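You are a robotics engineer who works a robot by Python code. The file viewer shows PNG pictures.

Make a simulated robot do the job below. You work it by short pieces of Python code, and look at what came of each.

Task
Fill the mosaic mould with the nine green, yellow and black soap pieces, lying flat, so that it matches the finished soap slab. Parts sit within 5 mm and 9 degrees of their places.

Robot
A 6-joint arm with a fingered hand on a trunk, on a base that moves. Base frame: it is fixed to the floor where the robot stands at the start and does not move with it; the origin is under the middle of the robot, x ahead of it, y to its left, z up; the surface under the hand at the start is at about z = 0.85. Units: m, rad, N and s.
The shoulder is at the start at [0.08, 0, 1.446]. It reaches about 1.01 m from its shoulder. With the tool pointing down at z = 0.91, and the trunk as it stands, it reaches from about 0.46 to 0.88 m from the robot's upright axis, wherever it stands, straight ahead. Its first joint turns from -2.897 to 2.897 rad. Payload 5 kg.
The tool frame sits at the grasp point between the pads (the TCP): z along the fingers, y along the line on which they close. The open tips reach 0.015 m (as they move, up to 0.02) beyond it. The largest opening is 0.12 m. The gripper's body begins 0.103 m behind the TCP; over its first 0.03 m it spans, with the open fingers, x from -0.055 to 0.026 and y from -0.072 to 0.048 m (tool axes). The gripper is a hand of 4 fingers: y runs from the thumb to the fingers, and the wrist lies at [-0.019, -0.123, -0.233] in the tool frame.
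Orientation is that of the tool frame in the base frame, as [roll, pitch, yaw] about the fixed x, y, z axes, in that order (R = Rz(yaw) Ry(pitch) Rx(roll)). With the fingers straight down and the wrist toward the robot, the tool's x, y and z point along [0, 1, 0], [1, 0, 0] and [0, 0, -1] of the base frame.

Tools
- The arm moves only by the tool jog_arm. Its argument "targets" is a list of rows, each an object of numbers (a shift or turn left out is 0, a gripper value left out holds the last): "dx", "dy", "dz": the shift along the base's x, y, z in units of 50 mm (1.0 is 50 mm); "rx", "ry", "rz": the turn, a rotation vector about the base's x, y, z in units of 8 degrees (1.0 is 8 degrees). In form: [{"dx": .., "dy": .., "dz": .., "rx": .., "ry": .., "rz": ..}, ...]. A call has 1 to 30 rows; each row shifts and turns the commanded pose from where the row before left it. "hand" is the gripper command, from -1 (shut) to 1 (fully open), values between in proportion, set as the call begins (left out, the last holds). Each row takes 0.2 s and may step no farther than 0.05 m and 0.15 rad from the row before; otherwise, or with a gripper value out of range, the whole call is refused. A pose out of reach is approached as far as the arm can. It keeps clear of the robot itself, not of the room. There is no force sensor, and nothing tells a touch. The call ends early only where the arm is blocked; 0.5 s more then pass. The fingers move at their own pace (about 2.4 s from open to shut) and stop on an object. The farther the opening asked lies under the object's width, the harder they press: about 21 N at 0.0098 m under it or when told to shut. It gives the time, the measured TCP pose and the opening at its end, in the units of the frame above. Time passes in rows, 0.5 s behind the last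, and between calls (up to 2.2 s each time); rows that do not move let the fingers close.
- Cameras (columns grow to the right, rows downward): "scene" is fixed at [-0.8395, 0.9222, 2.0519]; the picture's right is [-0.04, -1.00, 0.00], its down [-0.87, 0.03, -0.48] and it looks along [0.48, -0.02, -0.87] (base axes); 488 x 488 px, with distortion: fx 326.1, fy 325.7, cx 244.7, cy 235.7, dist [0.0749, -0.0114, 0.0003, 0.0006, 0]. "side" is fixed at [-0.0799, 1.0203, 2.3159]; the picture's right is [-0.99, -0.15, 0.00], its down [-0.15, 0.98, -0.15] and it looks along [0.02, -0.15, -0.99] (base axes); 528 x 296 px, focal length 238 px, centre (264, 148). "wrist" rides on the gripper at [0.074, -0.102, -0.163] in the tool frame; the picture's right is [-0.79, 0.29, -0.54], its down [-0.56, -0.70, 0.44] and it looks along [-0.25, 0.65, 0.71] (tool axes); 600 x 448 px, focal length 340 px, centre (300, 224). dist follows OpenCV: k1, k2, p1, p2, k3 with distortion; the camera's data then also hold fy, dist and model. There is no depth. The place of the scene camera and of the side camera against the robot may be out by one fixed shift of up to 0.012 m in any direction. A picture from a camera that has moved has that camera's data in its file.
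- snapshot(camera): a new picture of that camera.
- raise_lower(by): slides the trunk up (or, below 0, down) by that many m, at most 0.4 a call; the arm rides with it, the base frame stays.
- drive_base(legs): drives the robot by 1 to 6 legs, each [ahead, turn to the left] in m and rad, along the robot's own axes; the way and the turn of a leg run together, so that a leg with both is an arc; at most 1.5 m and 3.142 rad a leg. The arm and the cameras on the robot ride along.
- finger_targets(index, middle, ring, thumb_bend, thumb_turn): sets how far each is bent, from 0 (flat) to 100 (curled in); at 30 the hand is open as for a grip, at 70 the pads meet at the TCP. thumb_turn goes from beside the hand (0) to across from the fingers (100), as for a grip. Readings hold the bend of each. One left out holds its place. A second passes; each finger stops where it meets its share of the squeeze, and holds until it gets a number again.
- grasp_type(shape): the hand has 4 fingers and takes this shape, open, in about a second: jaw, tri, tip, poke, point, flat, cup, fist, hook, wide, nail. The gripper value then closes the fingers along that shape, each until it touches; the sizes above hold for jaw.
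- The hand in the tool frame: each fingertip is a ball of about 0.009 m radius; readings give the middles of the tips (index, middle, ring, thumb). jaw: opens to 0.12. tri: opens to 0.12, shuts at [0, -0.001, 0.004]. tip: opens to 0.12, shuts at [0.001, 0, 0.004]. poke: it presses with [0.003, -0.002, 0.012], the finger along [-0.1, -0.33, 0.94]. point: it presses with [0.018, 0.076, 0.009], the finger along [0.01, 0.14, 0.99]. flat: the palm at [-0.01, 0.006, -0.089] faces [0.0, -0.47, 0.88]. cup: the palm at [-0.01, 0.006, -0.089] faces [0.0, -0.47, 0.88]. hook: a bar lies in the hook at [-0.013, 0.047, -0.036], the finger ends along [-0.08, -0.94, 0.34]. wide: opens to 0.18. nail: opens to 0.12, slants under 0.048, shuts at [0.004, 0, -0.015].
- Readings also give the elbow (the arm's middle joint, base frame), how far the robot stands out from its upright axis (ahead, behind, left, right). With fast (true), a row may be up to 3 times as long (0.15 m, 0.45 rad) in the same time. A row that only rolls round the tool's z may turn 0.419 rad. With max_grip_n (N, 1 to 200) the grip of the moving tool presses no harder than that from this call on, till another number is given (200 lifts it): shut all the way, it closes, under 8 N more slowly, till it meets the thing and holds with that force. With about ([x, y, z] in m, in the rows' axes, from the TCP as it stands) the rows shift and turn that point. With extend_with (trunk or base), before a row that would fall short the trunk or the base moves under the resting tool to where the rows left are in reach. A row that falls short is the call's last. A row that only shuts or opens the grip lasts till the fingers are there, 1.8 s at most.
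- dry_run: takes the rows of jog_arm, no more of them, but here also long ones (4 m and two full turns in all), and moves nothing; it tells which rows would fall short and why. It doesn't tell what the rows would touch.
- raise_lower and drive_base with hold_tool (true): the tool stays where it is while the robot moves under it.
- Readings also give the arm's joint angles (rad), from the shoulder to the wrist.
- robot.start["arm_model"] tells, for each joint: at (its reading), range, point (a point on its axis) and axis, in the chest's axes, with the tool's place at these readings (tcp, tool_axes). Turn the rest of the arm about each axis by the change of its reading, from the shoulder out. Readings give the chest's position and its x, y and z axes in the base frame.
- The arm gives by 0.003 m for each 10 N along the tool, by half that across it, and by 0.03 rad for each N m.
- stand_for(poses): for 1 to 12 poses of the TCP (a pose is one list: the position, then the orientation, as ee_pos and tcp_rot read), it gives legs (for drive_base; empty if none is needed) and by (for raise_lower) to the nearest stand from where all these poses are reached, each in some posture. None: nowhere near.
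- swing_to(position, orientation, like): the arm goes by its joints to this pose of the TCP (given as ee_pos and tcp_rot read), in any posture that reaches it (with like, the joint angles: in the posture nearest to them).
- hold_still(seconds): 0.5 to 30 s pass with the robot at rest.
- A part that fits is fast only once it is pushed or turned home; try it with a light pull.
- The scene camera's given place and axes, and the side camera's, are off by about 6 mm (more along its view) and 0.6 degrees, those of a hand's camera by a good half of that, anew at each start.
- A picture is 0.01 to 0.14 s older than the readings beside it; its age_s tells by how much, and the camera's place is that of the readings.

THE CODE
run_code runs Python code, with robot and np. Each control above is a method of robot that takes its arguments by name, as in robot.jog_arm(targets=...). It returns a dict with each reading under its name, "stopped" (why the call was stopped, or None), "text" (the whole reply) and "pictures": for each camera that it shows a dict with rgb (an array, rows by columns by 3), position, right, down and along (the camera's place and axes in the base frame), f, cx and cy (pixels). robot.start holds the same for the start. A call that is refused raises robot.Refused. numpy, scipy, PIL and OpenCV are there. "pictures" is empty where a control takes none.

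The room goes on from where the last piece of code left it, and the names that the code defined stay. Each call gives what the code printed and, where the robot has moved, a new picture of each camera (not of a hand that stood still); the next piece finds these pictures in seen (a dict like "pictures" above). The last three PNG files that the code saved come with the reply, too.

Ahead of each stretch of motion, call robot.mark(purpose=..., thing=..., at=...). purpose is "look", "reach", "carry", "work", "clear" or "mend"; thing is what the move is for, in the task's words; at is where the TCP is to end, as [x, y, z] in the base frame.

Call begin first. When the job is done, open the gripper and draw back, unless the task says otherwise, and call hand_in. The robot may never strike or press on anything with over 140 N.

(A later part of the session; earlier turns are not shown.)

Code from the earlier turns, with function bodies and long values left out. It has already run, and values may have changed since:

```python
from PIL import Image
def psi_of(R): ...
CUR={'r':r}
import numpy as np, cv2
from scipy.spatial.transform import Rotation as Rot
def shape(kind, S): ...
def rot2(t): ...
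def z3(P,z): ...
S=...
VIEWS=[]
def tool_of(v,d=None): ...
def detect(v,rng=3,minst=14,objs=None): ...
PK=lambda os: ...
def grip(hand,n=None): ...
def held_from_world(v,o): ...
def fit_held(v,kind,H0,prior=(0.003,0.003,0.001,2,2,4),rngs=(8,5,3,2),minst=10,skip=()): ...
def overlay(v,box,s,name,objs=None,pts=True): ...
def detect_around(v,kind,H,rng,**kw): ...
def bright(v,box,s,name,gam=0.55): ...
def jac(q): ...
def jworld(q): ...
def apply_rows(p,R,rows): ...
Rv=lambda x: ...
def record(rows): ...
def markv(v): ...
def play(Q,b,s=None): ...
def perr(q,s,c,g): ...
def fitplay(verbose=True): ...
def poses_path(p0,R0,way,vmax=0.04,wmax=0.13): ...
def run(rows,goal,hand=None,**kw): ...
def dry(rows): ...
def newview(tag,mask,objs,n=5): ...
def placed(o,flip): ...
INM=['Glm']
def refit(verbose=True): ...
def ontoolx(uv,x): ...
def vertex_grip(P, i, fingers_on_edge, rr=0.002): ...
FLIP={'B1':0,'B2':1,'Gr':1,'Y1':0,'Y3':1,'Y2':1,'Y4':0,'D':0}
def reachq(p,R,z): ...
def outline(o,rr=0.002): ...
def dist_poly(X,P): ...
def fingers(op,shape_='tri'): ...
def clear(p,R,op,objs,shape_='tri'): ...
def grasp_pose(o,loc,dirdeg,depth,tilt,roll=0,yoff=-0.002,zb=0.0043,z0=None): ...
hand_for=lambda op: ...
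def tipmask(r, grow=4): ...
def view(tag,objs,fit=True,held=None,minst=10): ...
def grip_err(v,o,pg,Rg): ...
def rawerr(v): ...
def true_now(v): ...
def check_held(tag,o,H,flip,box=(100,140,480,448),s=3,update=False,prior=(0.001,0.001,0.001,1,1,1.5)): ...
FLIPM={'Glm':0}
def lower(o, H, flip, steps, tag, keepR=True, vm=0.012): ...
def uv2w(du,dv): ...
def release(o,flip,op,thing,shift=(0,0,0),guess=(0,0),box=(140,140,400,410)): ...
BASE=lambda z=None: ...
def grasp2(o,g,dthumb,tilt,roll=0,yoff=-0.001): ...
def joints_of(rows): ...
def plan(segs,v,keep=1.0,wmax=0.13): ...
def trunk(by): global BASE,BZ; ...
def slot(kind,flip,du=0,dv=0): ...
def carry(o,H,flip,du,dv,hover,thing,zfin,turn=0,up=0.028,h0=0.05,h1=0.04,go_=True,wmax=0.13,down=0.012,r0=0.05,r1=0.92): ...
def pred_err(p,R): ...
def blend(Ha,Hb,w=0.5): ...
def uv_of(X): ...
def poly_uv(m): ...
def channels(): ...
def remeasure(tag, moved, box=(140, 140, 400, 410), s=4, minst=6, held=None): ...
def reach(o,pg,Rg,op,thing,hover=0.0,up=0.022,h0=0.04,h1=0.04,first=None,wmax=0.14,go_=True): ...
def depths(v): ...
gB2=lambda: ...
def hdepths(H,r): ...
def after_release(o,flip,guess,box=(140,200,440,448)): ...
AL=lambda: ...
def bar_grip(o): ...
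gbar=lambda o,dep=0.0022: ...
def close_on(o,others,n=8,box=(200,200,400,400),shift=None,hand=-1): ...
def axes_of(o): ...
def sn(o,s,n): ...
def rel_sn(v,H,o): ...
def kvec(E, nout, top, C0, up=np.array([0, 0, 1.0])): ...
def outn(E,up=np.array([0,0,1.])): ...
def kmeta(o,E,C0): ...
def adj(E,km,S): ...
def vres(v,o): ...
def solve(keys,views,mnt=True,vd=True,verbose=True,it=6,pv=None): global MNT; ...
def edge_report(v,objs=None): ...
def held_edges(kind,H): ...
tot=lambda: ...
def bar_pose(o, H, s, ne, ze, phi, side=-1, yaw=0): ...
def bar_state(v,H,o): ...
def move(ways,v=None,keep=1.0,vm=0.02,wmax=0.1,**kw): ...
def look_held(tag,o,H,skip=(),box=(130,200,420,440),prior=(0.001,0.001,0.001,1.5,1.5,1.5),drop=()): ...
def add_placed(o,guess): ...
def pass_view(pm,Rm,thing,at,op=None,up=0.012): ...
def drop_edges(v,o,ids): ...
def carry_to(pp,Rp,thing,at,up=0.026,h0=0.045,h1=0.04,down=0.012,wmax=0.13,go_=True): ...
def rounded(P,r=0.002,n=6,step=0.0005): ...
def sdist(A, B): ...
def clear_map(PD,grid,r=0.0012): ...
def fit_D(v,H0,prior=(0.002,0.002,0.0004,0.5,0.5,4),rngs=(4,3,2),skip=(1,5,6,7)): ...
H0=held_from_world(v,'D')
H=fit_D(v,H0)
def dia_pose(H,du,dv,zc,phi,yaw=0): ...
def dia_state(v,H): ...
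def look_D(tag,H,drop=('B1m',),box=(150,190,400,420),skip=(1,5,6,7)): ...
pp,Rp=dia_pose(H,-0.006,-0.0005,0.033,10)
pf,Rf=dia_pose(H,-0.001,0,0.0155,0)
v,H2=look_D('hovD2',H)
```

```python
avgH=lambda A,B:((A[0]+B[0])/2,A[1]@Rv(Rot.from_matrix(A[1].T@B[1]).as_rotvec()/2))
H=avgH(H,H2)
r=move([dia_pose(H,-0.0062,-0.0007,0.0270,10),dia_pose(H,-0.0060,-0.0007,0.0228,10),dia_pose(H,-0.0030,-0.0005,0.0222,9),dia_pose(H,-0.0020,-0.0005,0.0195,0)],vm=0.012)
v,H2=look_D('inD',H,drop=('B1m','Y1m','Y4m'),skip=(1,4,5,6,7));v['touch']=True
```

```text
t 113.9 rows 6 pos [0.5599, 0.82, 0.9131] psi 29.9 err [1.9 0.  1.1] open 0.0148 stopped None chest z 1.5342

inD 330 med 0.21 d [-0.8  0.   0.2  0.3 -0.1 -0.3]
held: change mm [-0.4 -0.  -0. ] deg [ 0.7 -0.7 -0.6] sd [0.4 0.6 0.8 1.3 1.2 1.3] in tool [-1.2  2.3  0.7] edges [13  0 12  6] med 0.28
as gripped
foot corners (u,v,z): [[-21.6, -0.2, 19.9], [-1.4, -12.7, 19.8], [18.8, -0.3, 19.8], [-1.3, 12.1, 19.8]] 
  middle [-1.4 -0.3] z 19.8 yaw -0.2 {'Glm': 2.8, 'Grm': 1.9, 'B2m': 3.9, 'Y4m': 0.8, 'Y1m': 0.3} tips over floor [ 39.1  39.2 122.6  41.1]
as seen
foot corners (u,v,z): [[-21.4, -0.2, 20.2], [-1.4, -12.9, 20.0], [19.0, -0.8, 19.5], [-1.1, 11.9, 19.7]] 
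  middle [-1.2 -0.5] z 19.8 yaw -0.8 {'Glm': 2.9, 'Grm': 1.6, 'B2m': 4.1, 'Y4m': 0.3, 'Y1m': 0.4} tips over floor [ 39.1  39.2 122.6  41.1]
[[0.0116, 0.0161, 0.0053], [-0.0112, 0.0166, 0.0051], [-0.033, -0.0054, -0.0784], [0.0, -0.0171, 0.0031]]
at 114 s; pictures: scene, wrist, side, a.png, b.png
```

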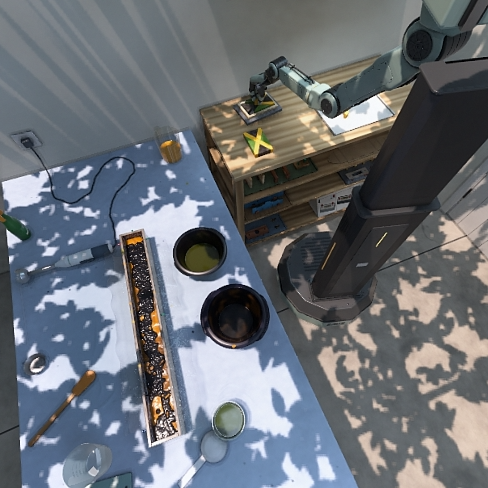

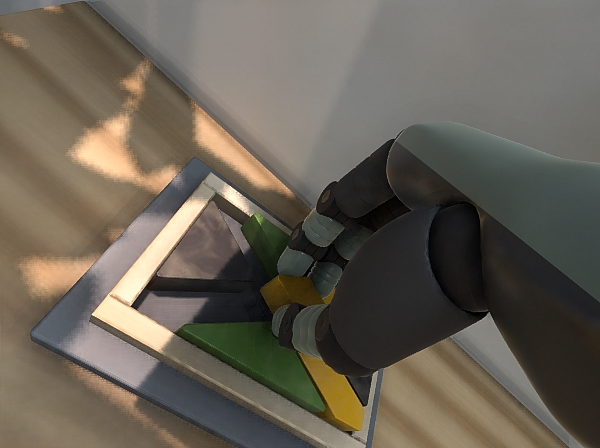

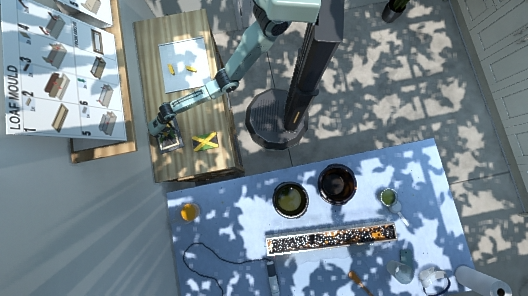

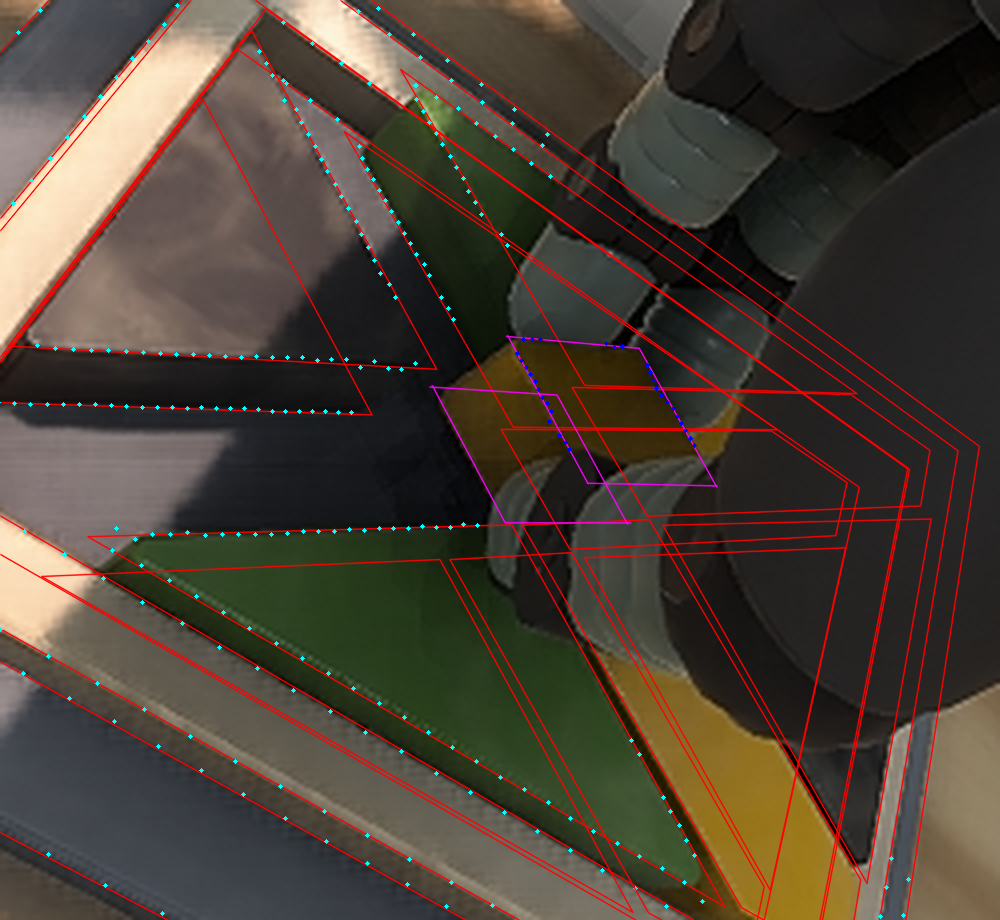

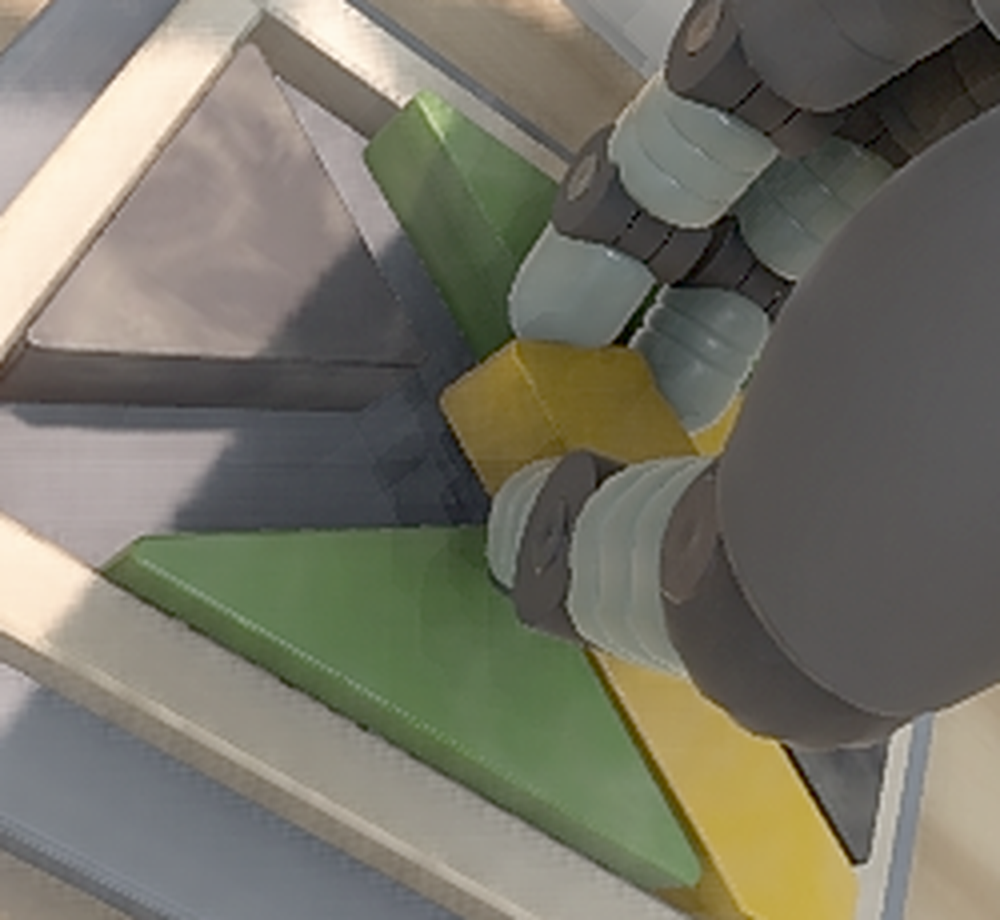

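```python
r=move([dia_pose(H,-0.0005,-0.0002,0.0153,0)],vm=0.012)
v,H2=look_D('dnD',H,drop=('B1m','Y1m','Y4m'),skip=(1,5,6,7));v['touch']=True
```

```text
t 114.5 rows 1 pos [0.5588, 0.8172, 0.908] psi 30.2 err [-0.2 -1.6  0.2] open 0.0148 stopped None chest z 1.5342

dnD 351 med 0.22 d [-0.   0.4  0.2  0.3  0.1  0.5]
held: change mm [-0.3 -0.1  0.1] deg [ 1.5 -1.2 -0.2] sd [0.4 0.6 0.7 1.  1.2 1.2] in tool [-1.   2.3  0.6] edges [12  0 12  6  9] med 0.23
as gripped
foot corners (u,v,z): [[-19.7, -0.9, 15.0], [0.6, -13.2, 15.1], [20.7, -0.8, 15.2], [0.5, 11.5, 15.1]] 
  middle [ 0.5 -0.9] z 15.1 yaw 0.1 {'Glm': 2.8, 'B1m': 5.0, 'Grm': 1.7, 'B2m': 5.8, 'Y4m': -0.7, 'Y1m': -0.2} tips over floor [ 34.3  34.6 118.2  36.4]
as seen
foot corners (u,v,z): [[-19.9, -1.4, 15.6], [0.3, -13.8, 15.6], [20.5, -1.4, 14.9], [0.3, 11.0, 15.0]] 
  middle [ 0.3 -1.4] z 15.3 yaw -0.1 {'Glm': 3.4, 'B1m': 5.2, 'Grm': 1.1, 'B2m': 5.6, 'Y4m': -1.1, 'Y1m': 0.4} tips over floor [ 34.3  34.6 118.2  36.4]
[[0.0116, 0.0161, 0.0053], [-0.0112, 0.0166, 0.0051], [-0.033, -0.0054, -0.0784], [0.0, -0.0171, 0.0031]]
at 114 s; pictures: scene, wrist, side, a.png, b.png
```

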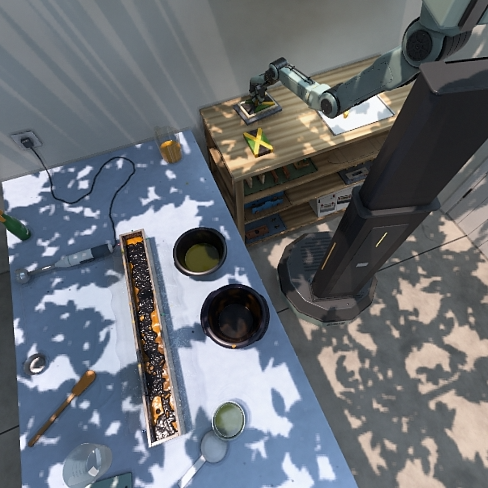

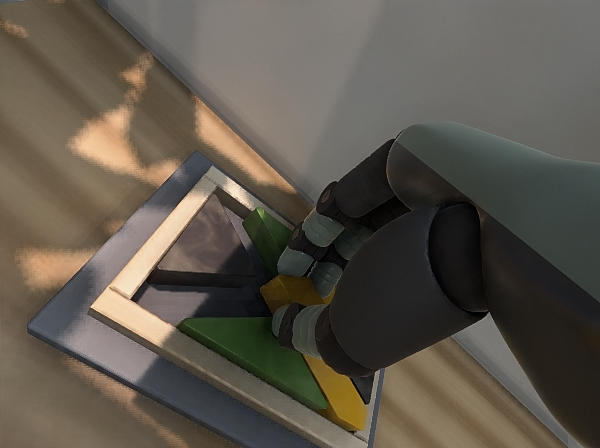

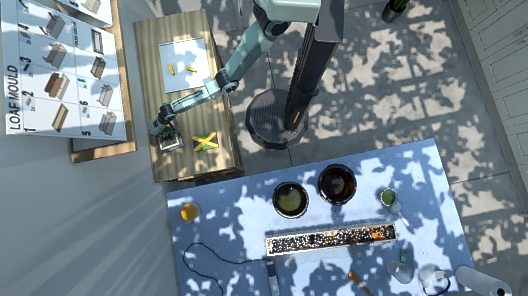

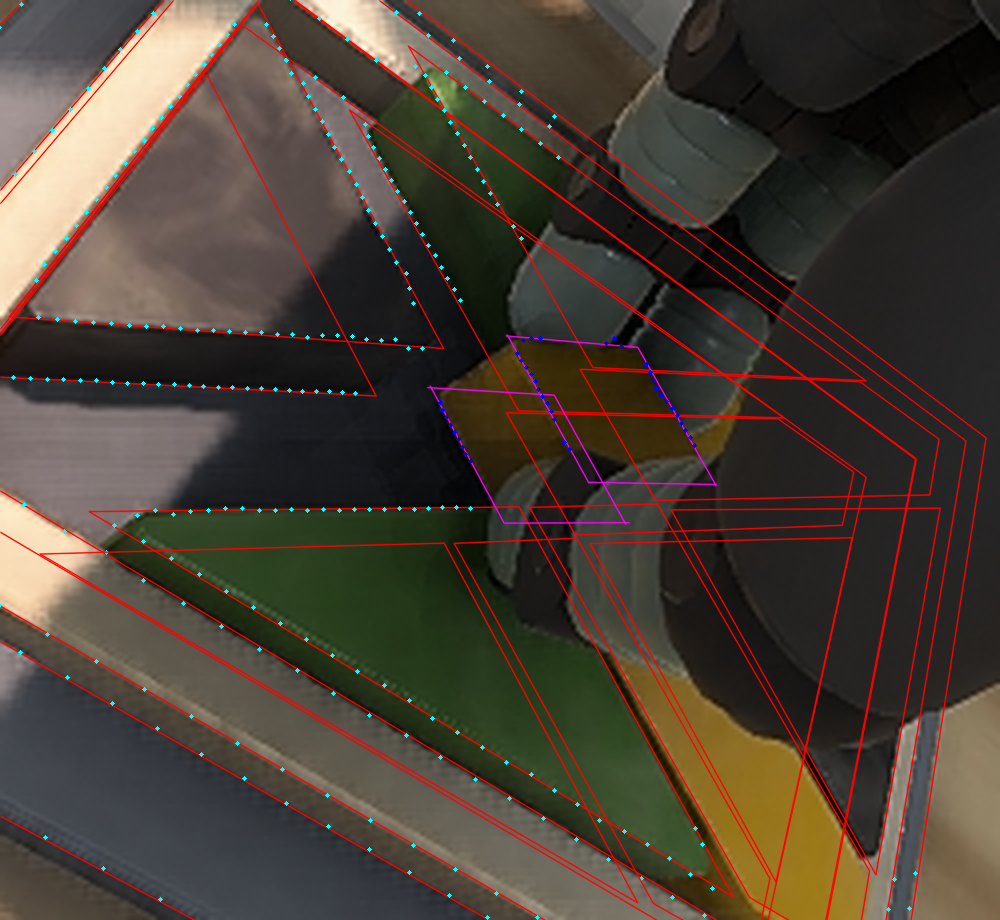

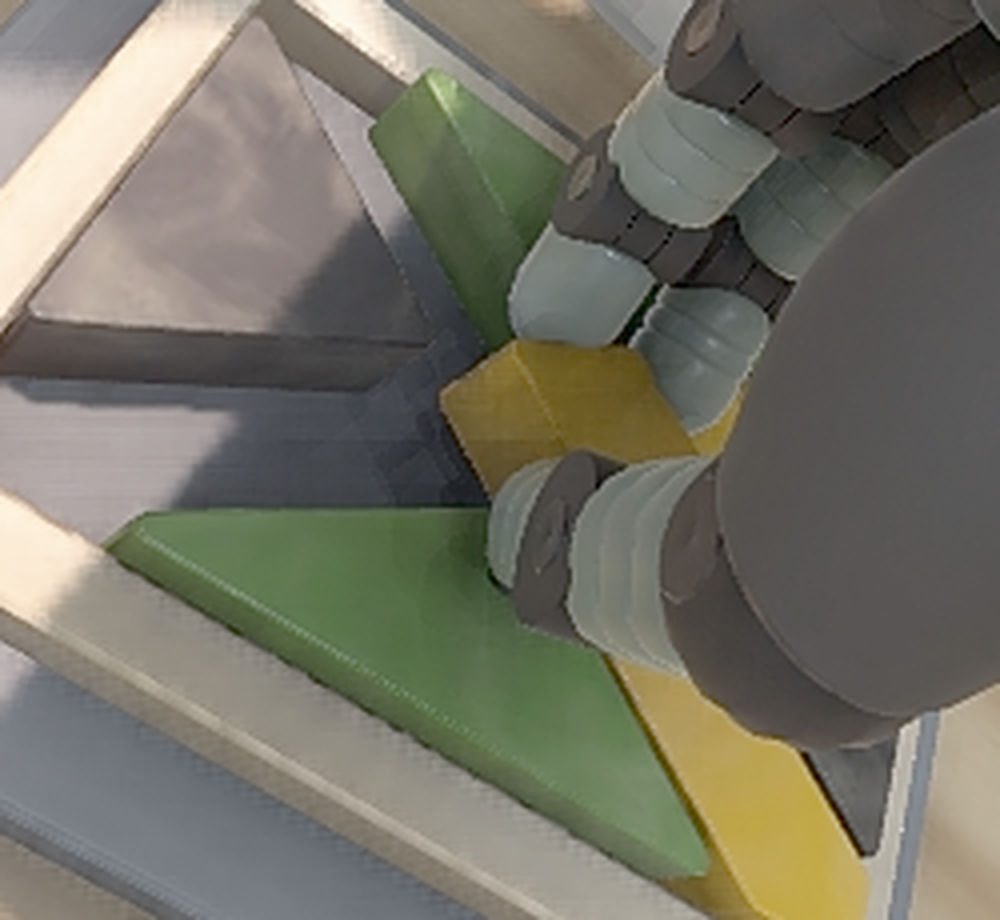

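```python
robot.mark(purpose='clear',thing='yellow soap diamond',at=[0.5588,0.8172,0.908])
r=grip(hand_for(0.030))
add_placed('D',(0.0,-0.001))
v=view('relD',['mould','Grm','B2m','Glm'],fit=True);v['touch']=True
overlay(v,(150,190,400,420),4,'a.png',objs=['mould']+INM,pts=False);bright(v,(150,190,400,420),4,'b.png')
```

```text
t 115.9 pos [0.5587, 0.817, 0.9081] open 0.0296 bend [60.0, 60.0, 96.0, 60.0, 100.0] tips [[0.0111, 0.0227, 0.0052], [-0.0111, 0.0252, 0.0051], [-0.0327, -0.0082, -0.0665], [-0.0005, -0.0259, 0.0046]] stopped None

relD 352 med 0.26 d [0.  0.2 0.2 0.3 0.  0.3]
at 116 s; pictures: scene, wrist, side, a.png, b.png
```

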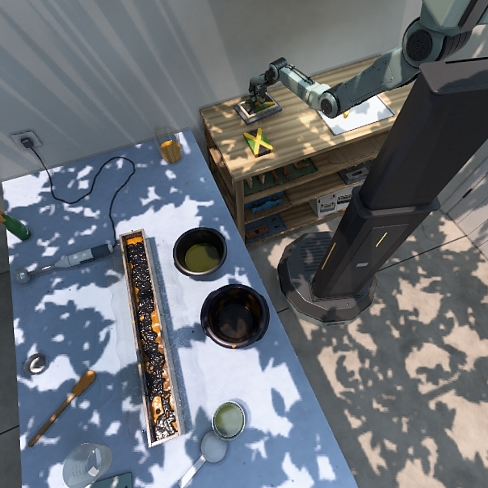

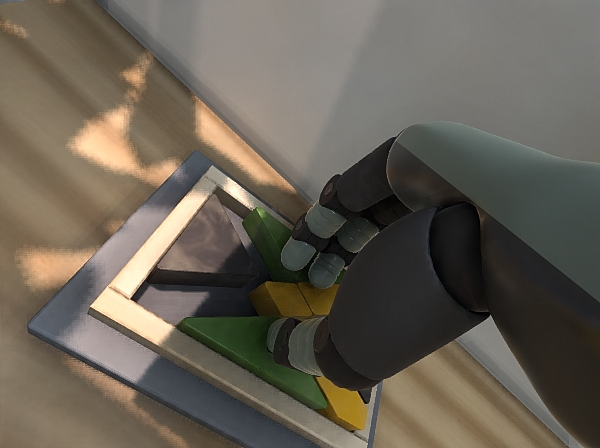

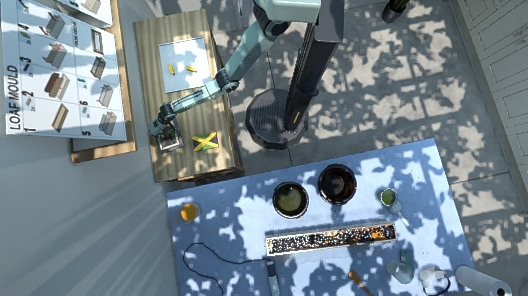

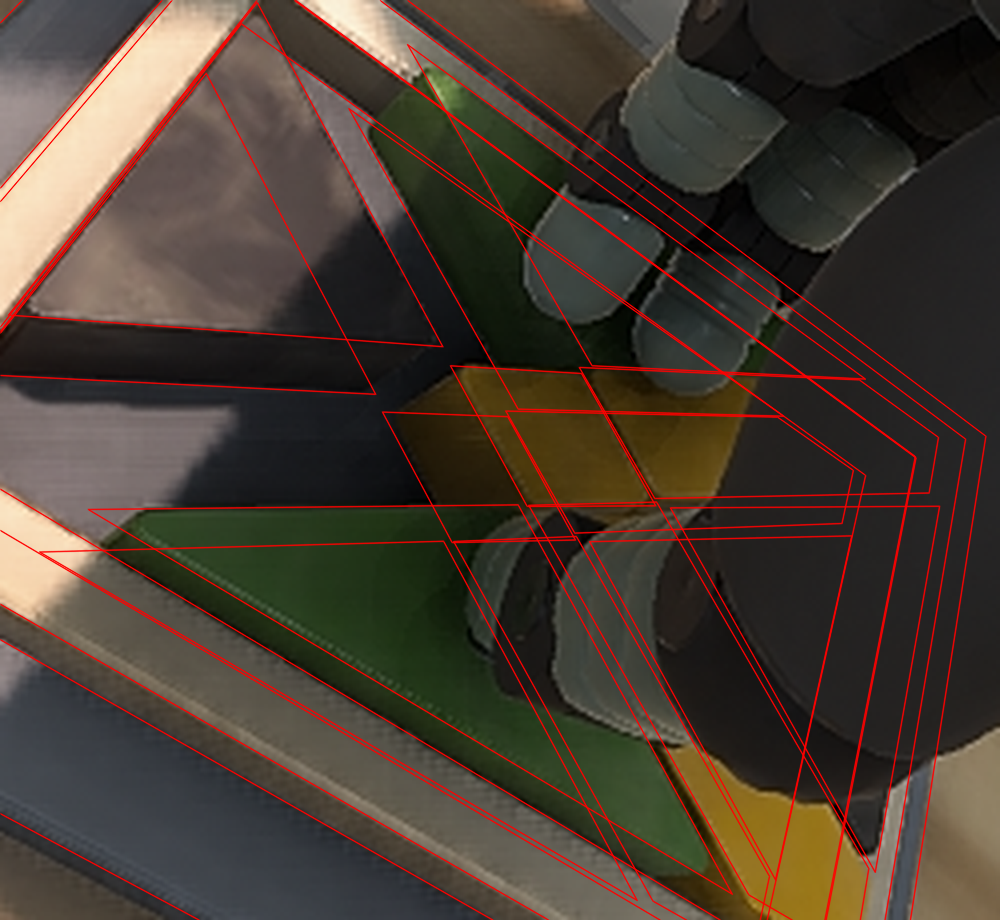

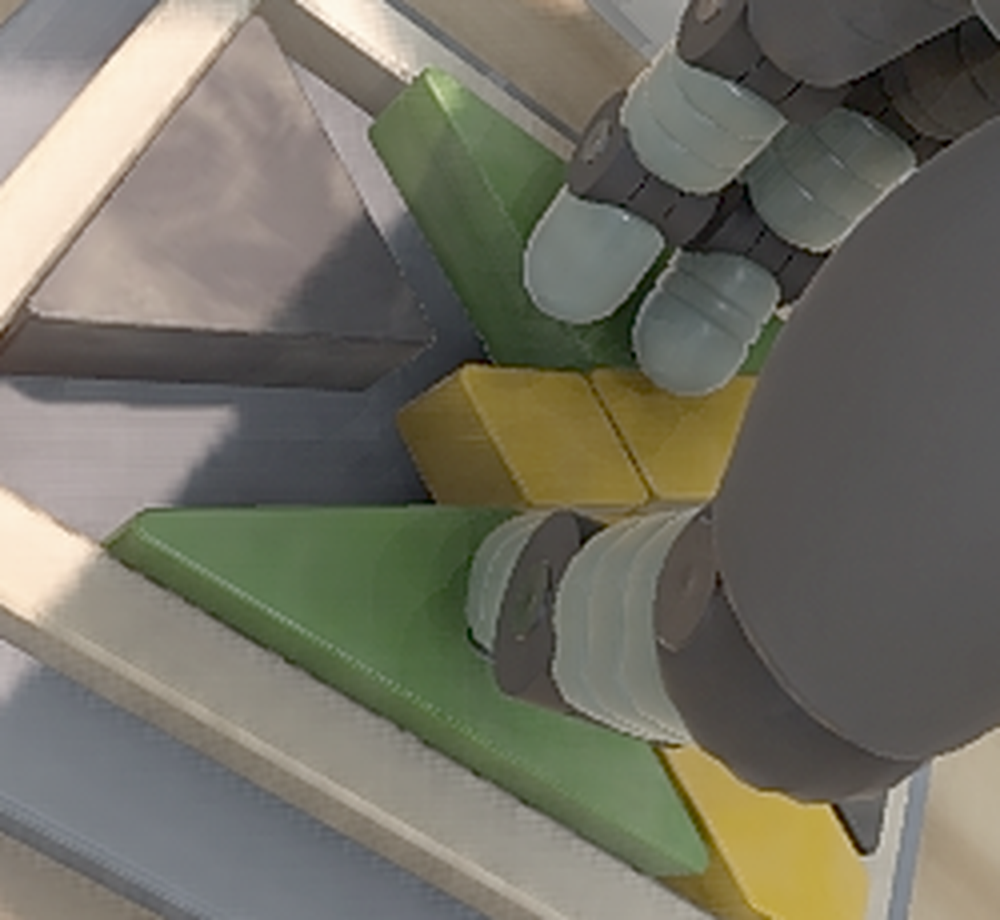

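```python
S0=dict(S)
v=view('relDb',['mould','Grm','B2m','Glm','Dm'],fit=False);v['touch']=True
m=v['mask'];print(m[280:318,255:320].mean())
for rng in (4,3,2):
    detect(v,rng,minst=4);solve(PK(['Dm','Grm']),[v],mnt=False,verbose=rng==2)
edge_report(v,['Dm','Grm','B2m','Glm'])
for k in INM: placed(k,FLIPM[k])
channels();overlay(v,(150,190,400,420),4,'a.png')
pg,Rg=gbar('Y3');print(pg,psi_of(Rg))
reach('Y3',pg,Rg,0.033,'yellow soap bar',hover=0,up=0.018,h0=0.035,h1=0.035,go_=False)
```

```text
0.04291497975708502
Dmx=561.1(0.2) Dmy=818.6(0.2) Dmt=117.8(0.9) Grmx=530.1(0.2) Grmy=803.0(0.3) Grmt=118.4(0.2)
relDb 431 med 0.21 d [0.  0.2 0.2 0.4 0.  0.3]
relDb Dm {0: (13, 0.1), 1: (10, 0.1), 2: (12, -0.0), 3: (10, 0.1), 4: (10, 0.0)}
relDb Grm {0: (24, 0.1), 1: (24, -0.1), 2: (3, 0.1)}
relDb B2m {0: (22, 0.2), 1: (24, 1.0), 2: (25, -0.2), 5: (25, 0.4)}
relDb Glm {0: (2, 0.6), 1: (8, 0.3), 2: (17, 0.3), 3: (7, 0.5), 5: (23, 0.1)}
Glm off (u,v) mm [0.9 0.5] yaw 0.7
B1m off (u,v) mm [1.1 0.2] yaw 0.0
Grm off (u,v) mm [-1.  -0.6] yaw 0.1
B2m off (u,v) mm [-0.9  1.2] yaw -0.3
Y4m off (u,v) mm [-0.4  0.5] yaw 1.0
Y1m off (u,v) mm [-1.7 -0.2] yaw 0.8
Dm off (u,v) mm [ 0.  -0.7] yaw -0.5
+u+v black,green side at s=22/65: [[-11.8, 11.3], [-11.8, 11.8]] width [23.  23.6] bar 21.1
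+u-v black,green side at s=22/65: [[-12.1, 12.4], [-12.1, 12.3]] width [24.5 24.4] bar 21.1
-u+v black,green side at s=22/65: [[-11.0, 12.2], [-10.7, 11.7]] width [23.2 22.4] bar 21.1
-u-v black,green side at s=22/65: [[-12.7, 11.4], [-12.9, 11.5]] width [24.1 24.4] bar 21.1
[0.5023 0.3765 0.883 ] 82.82710520740075
turn 53 elbow min 1.00 wrist min -1.677
16 rows ok
at 116 s; pictures: scene, wrist, side, a.png
```

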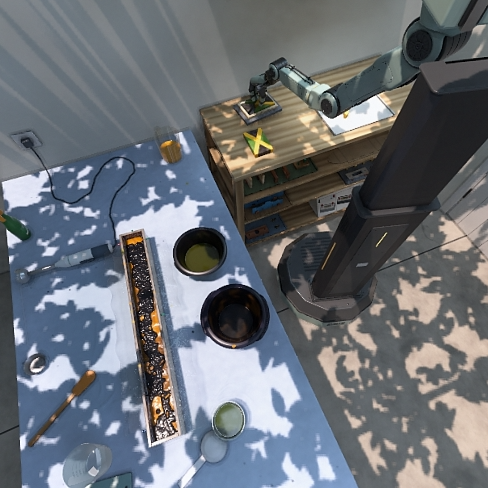

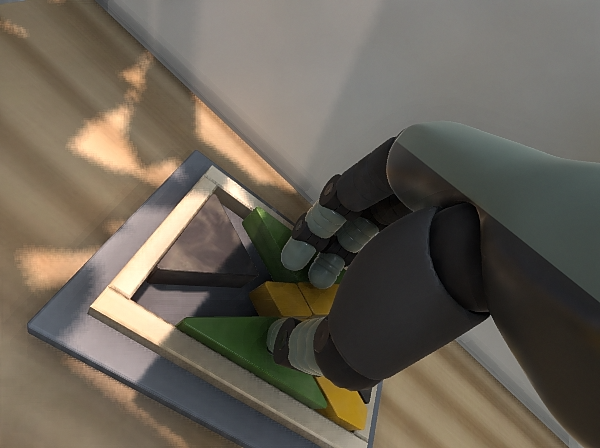

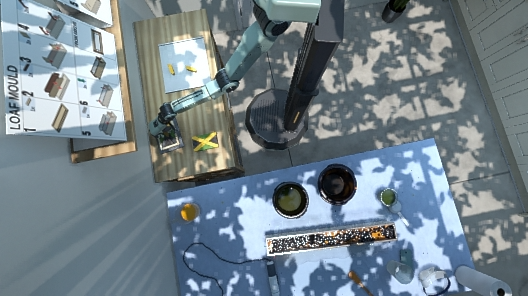

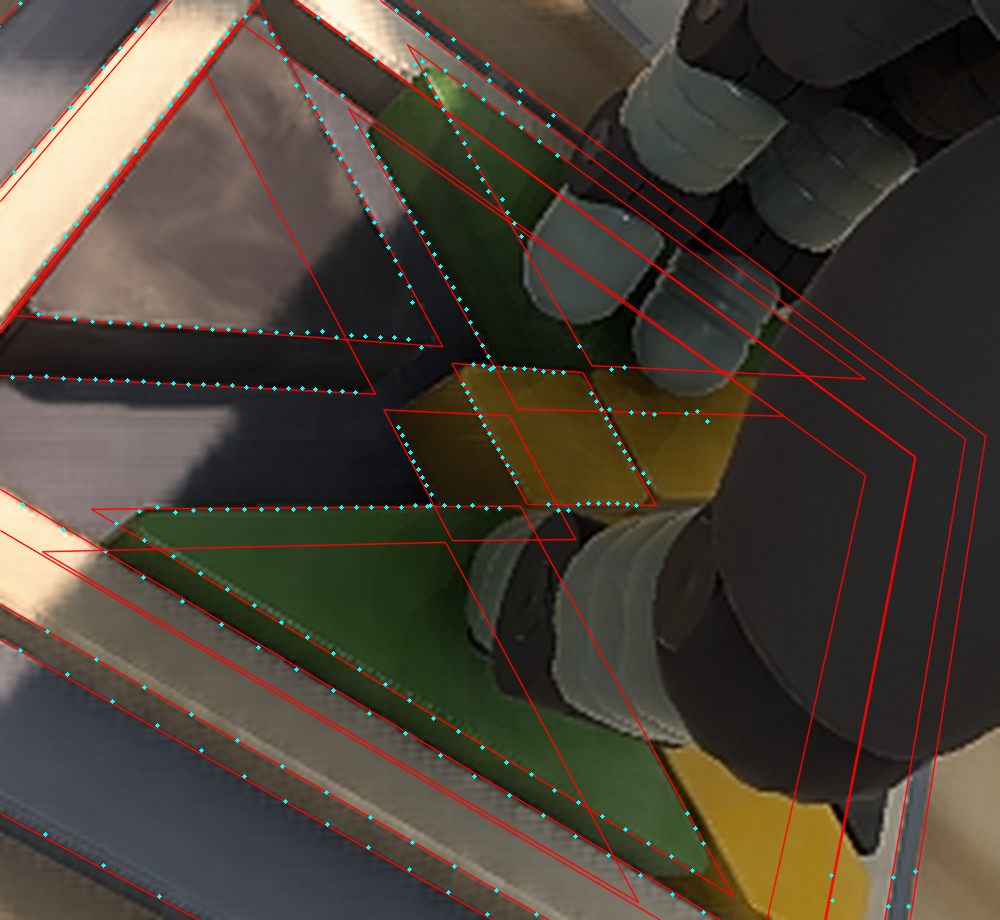

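```python
r=reach('Y3',pg,Rg,0.033,'yellow soap bar',hover=0,up=0.018,h0=0.035,h1=0.035)
v=view('atY3',['Y3','Y2'],fit=False)
for rng in (8,5,3,2):
    detect(v,rng,minst=7);solve([],[v],mnt=False,verbose=rng==2)
edge_report(v);grip_err(v,'Y3',pg,Rg);depths(v);overlay(v,(200,200,400,400),5,'a.png')
```

```text
turn 53 elbow min 1.00 wrist min -1.677
16 rows ok
t 119.4 rows 16 pos [0.5014, 0.373, 0.8814] psi 82.8 err [-0.9 -3.5 -1.6] open 0.0319 stopped None chest z 1.5342

atY3 98 med 0.10 d [ 0.7  0.5  0.5  0.  -0.1  0.2]
atY3 Y3 {0: (7, 0.1), 1: (6, 0.1), 2: (12, 0.1), 3: (15, 0.0), 7: (11, 0.1), 8: (10, 0.1)}
atY3 Y2 {0: (13, 0.1), 3: (7, 0.2), 4: (7, 0.0), 8: (3, 0.1), 9: (7, 0.1)}
tool off the planned pose (tool axes) mm [ 0.4 -2.7  1.2] deg [0.  0.3 0. ]
tip middles under the top [  4.8   5.6 -64.9   3.2]
at 119 s; pictures: scene, wrist, side, a.png
```

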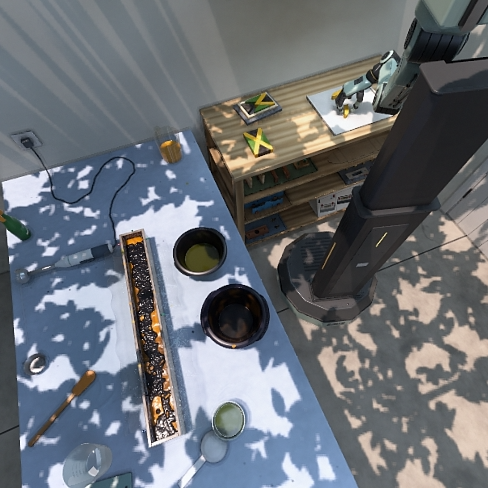

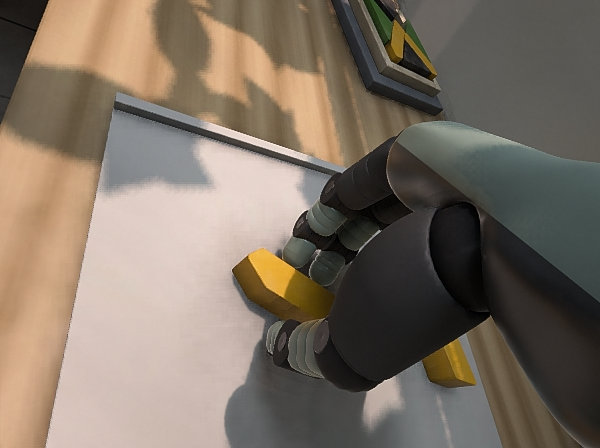

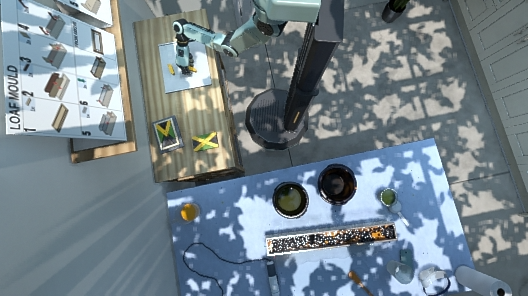

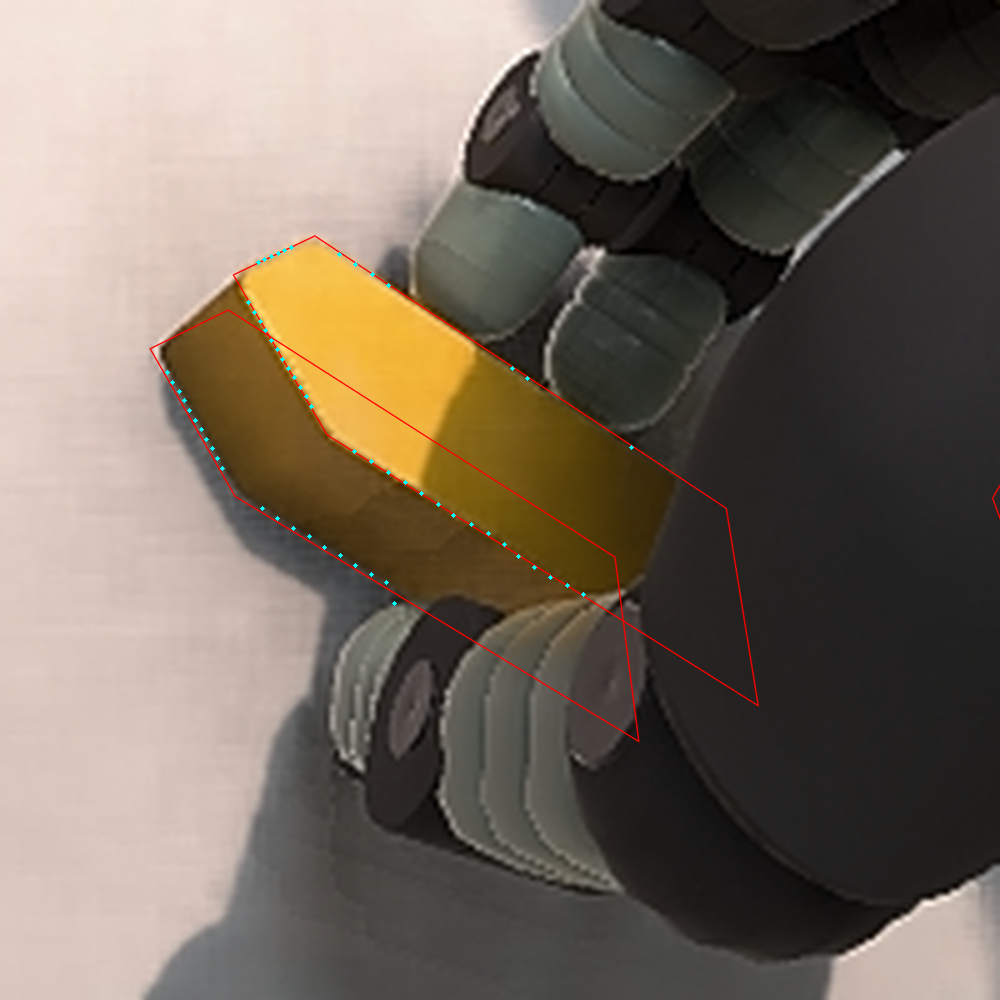

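```python
H=close_on('Y3',['Y2'],shift=Rg[:,1]*0.0015+np.array([0,0,0.0003]))
print(H)
```

```text
t 120.3 rows 2 pos [0.5029, 0.3741, 0.8831] psi 82.8 err [ 1.3 -0.4  1.4] open 0.0131 stopped None chest z 1.5343
[[0.0122, 0.0158, 0.0056], [-0.01, 0.0165, 0.0066], [-0.0328, -0.0084, -0.0654], [0.0001, -0.0206, 0.0035]]
held: change mm [-1.6  2.3 -0. ] deg [-0.   0.   0.3] sd [0.2 0.3 0.4 0.3 0.5 0.7] in tool [-0.2 -1.9  0.3] edges [ 4  7 15  8  0  0  0 13  8] med 0.05
depths [  5.3   6.3 -65.6   3.2]
(array([-0.0002, -0.0019,  0.0003]), array([[ 0.8558,  0.5174,  0.0032],
       [ 0.5174, -0.8558, -0.0002],
       [ 0.0026,  0.0018, -1.    ]]))
at 120 s; pictures: scene, wrist, side, a.png
```

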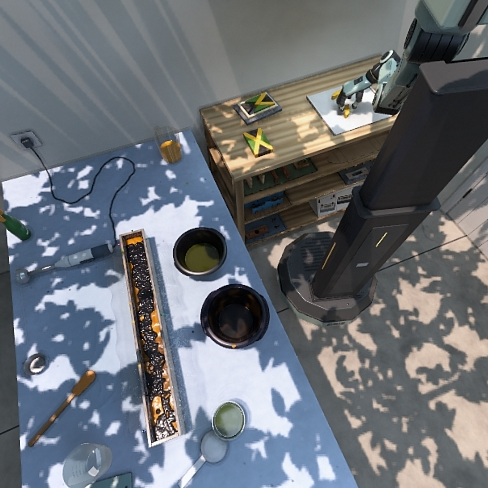

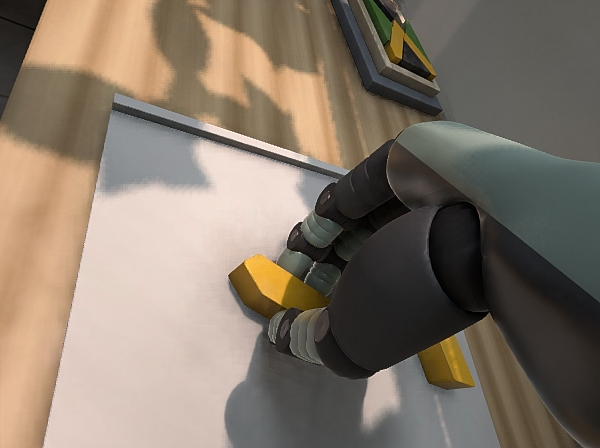

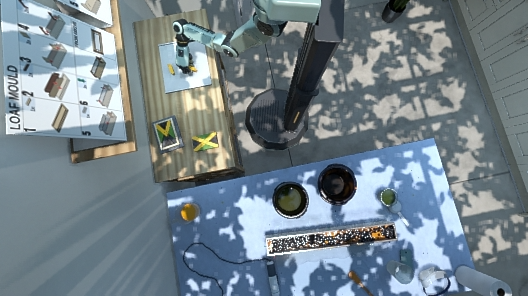

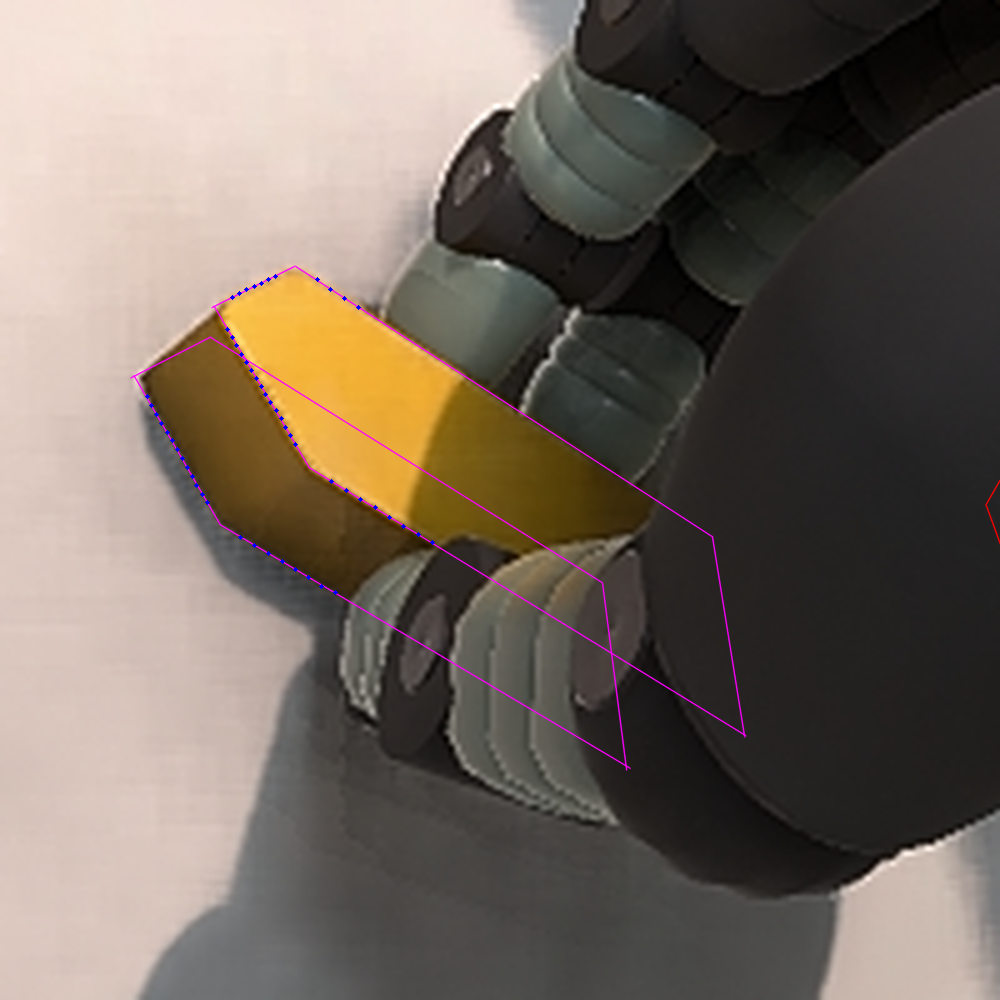

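```python
r=robot.snapshot(camera='wrist');print(r['text'][:1500])
```

```text
taken
at 120 s; pictures: none, as the robot has not moved
```

```python
a=r['pictures']['wrist']['rgb'];b=VIEWS[-1]['p']['rgb']
im=np.hstack([b[230:370,210:350],a[230:370,210:350]]);Image.fromarray(im).resize((1400,700),Image.LANCZOS).save('a.png')
print(CUR['r']['text'][:1200])
```

```text
time_s: 120.3
ee_pos: [0.5029, 0.3741, 0.8831]
tcp_rot: [-3.141, -0.003, 3.016]
opening: 0.0131
shape: tri
bend: [64.0, 64.0, 95.0, 64.0, 100.0]
fingertips: [[0.0122, 0.0158, 0.0056], [-0.01, 0.0165, 0.0066], [-0.0328, -0.0084, -0.0654], [0.0001, -0.0206, 0.0035]]
joint angles: [0.398, 0.464, 0.0, 1.012, 0.63, -1.611, -1.78]
elbow: [0.1885, 0.3558, 1.1872]
joints allow a turn about the tool's z of: [4.014, -0.698]
trunk travel left (down, up): [-0.814, 0.026]
robot x, y, heading: [-0.098, 0.4156, 0.077]
stands out: [0.657, 0.296, 0.338, 0.338]
chest position: [-0.0962, 0.4175, 1.5343]
chest axes: [[0.9969, 0.0787, 0.0001], [-0.0787, 0.9969, 0.0], [-0.0001, 0.0, 1.0]]
at 120 s; pictures: a.png
```

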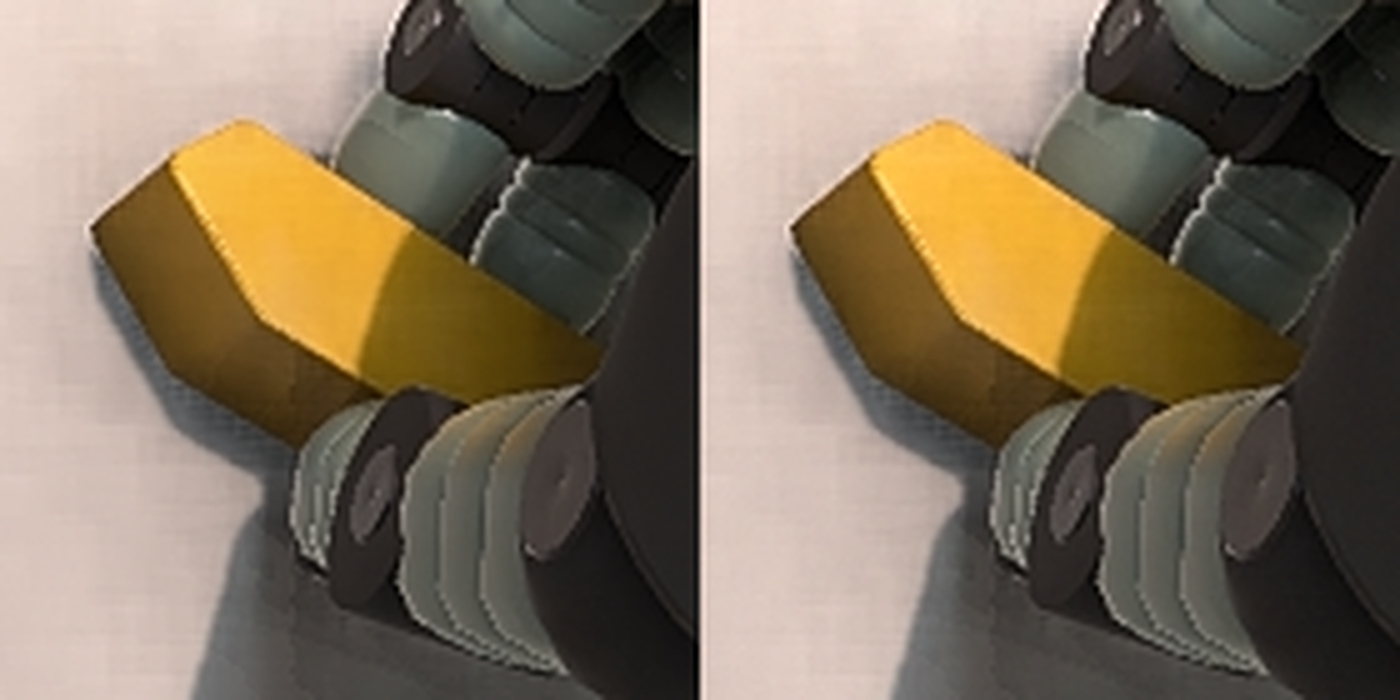

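```python
o='Y3'
pp,Rp=bar_pose(o,H,0.0035,0.0084,0.033,11,side=1);pf,Rf=bar_pose(o,H,-0.001,0.0105,0.0158,0,side=1)
r=carry_to(pp,Rp,'yellow soap bar',pf,up=0.024,h0=0.045,h1=0.03)
v,H2=look_held('hovY3',o,H,box=(150,170,420,420),drop=('B1m',))
print('as gripped');bar_state(v,H,o);print('as seen');bar_state(v,H2,o);print(r['fingertips'])
```

```text
turn -23 elbow min 1.10 wrist min -1.679
14 rows ok
t 123.6 rows 14 pos [0.5163, 0.8429, 0.9281] psi 59.6 err [-1.1 -0.9  1.1] open 0.0165 stopped None chest z 1.5344

hovY3 201 med 0.24 d [-0.2  0.4  0.4 -0.1  0.   0.4]
held: change mm [-0.4 -0.7  0.5] deg [-0.9 -0.2 -0.3] sd [0.2 0.5 0.8 0.5 1.  0.7] in tool [-0.8 -1.5 -0.2] edges [ 5  7 15  8  0  0  0 13  8] med 0.13
as gripped
foot corners (s,n,z): [[22.7, -10.6, 37.8], [85.5, -10.5, 38.2], [91.8, -0.2, 36.2], [74.4, 10.2, 34.1], [11.9, 10.1, 33.8]] 
  along 4.5 wall gaps u,v -2.7 -1.2 tips over floor [ 57.6  57.2 135.4  51.8]
as seen
foot corners (s,n,z): [[21.8, -11.1, 38.7], [84.6, -11.3, 38.9], [91.1, -1.1, 36.8], [73.7, 9.4, 34.5], [11.2, 9.7, 34.4]] 
  along 3.8 wall gaps u,v -2.5 0.0 tips over floor [ 57.6  57.2 135.4  51.8]
[[0.0111, 0.0164, 0.0057], [-0.0117, 0.0158, 0.0058], [-0.0329, -0.005, -0.0781], [-0.0006, -0.0201, 0.0044]]
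at 124 s; pictures: scene, wrist, side, a.png, b.png
```

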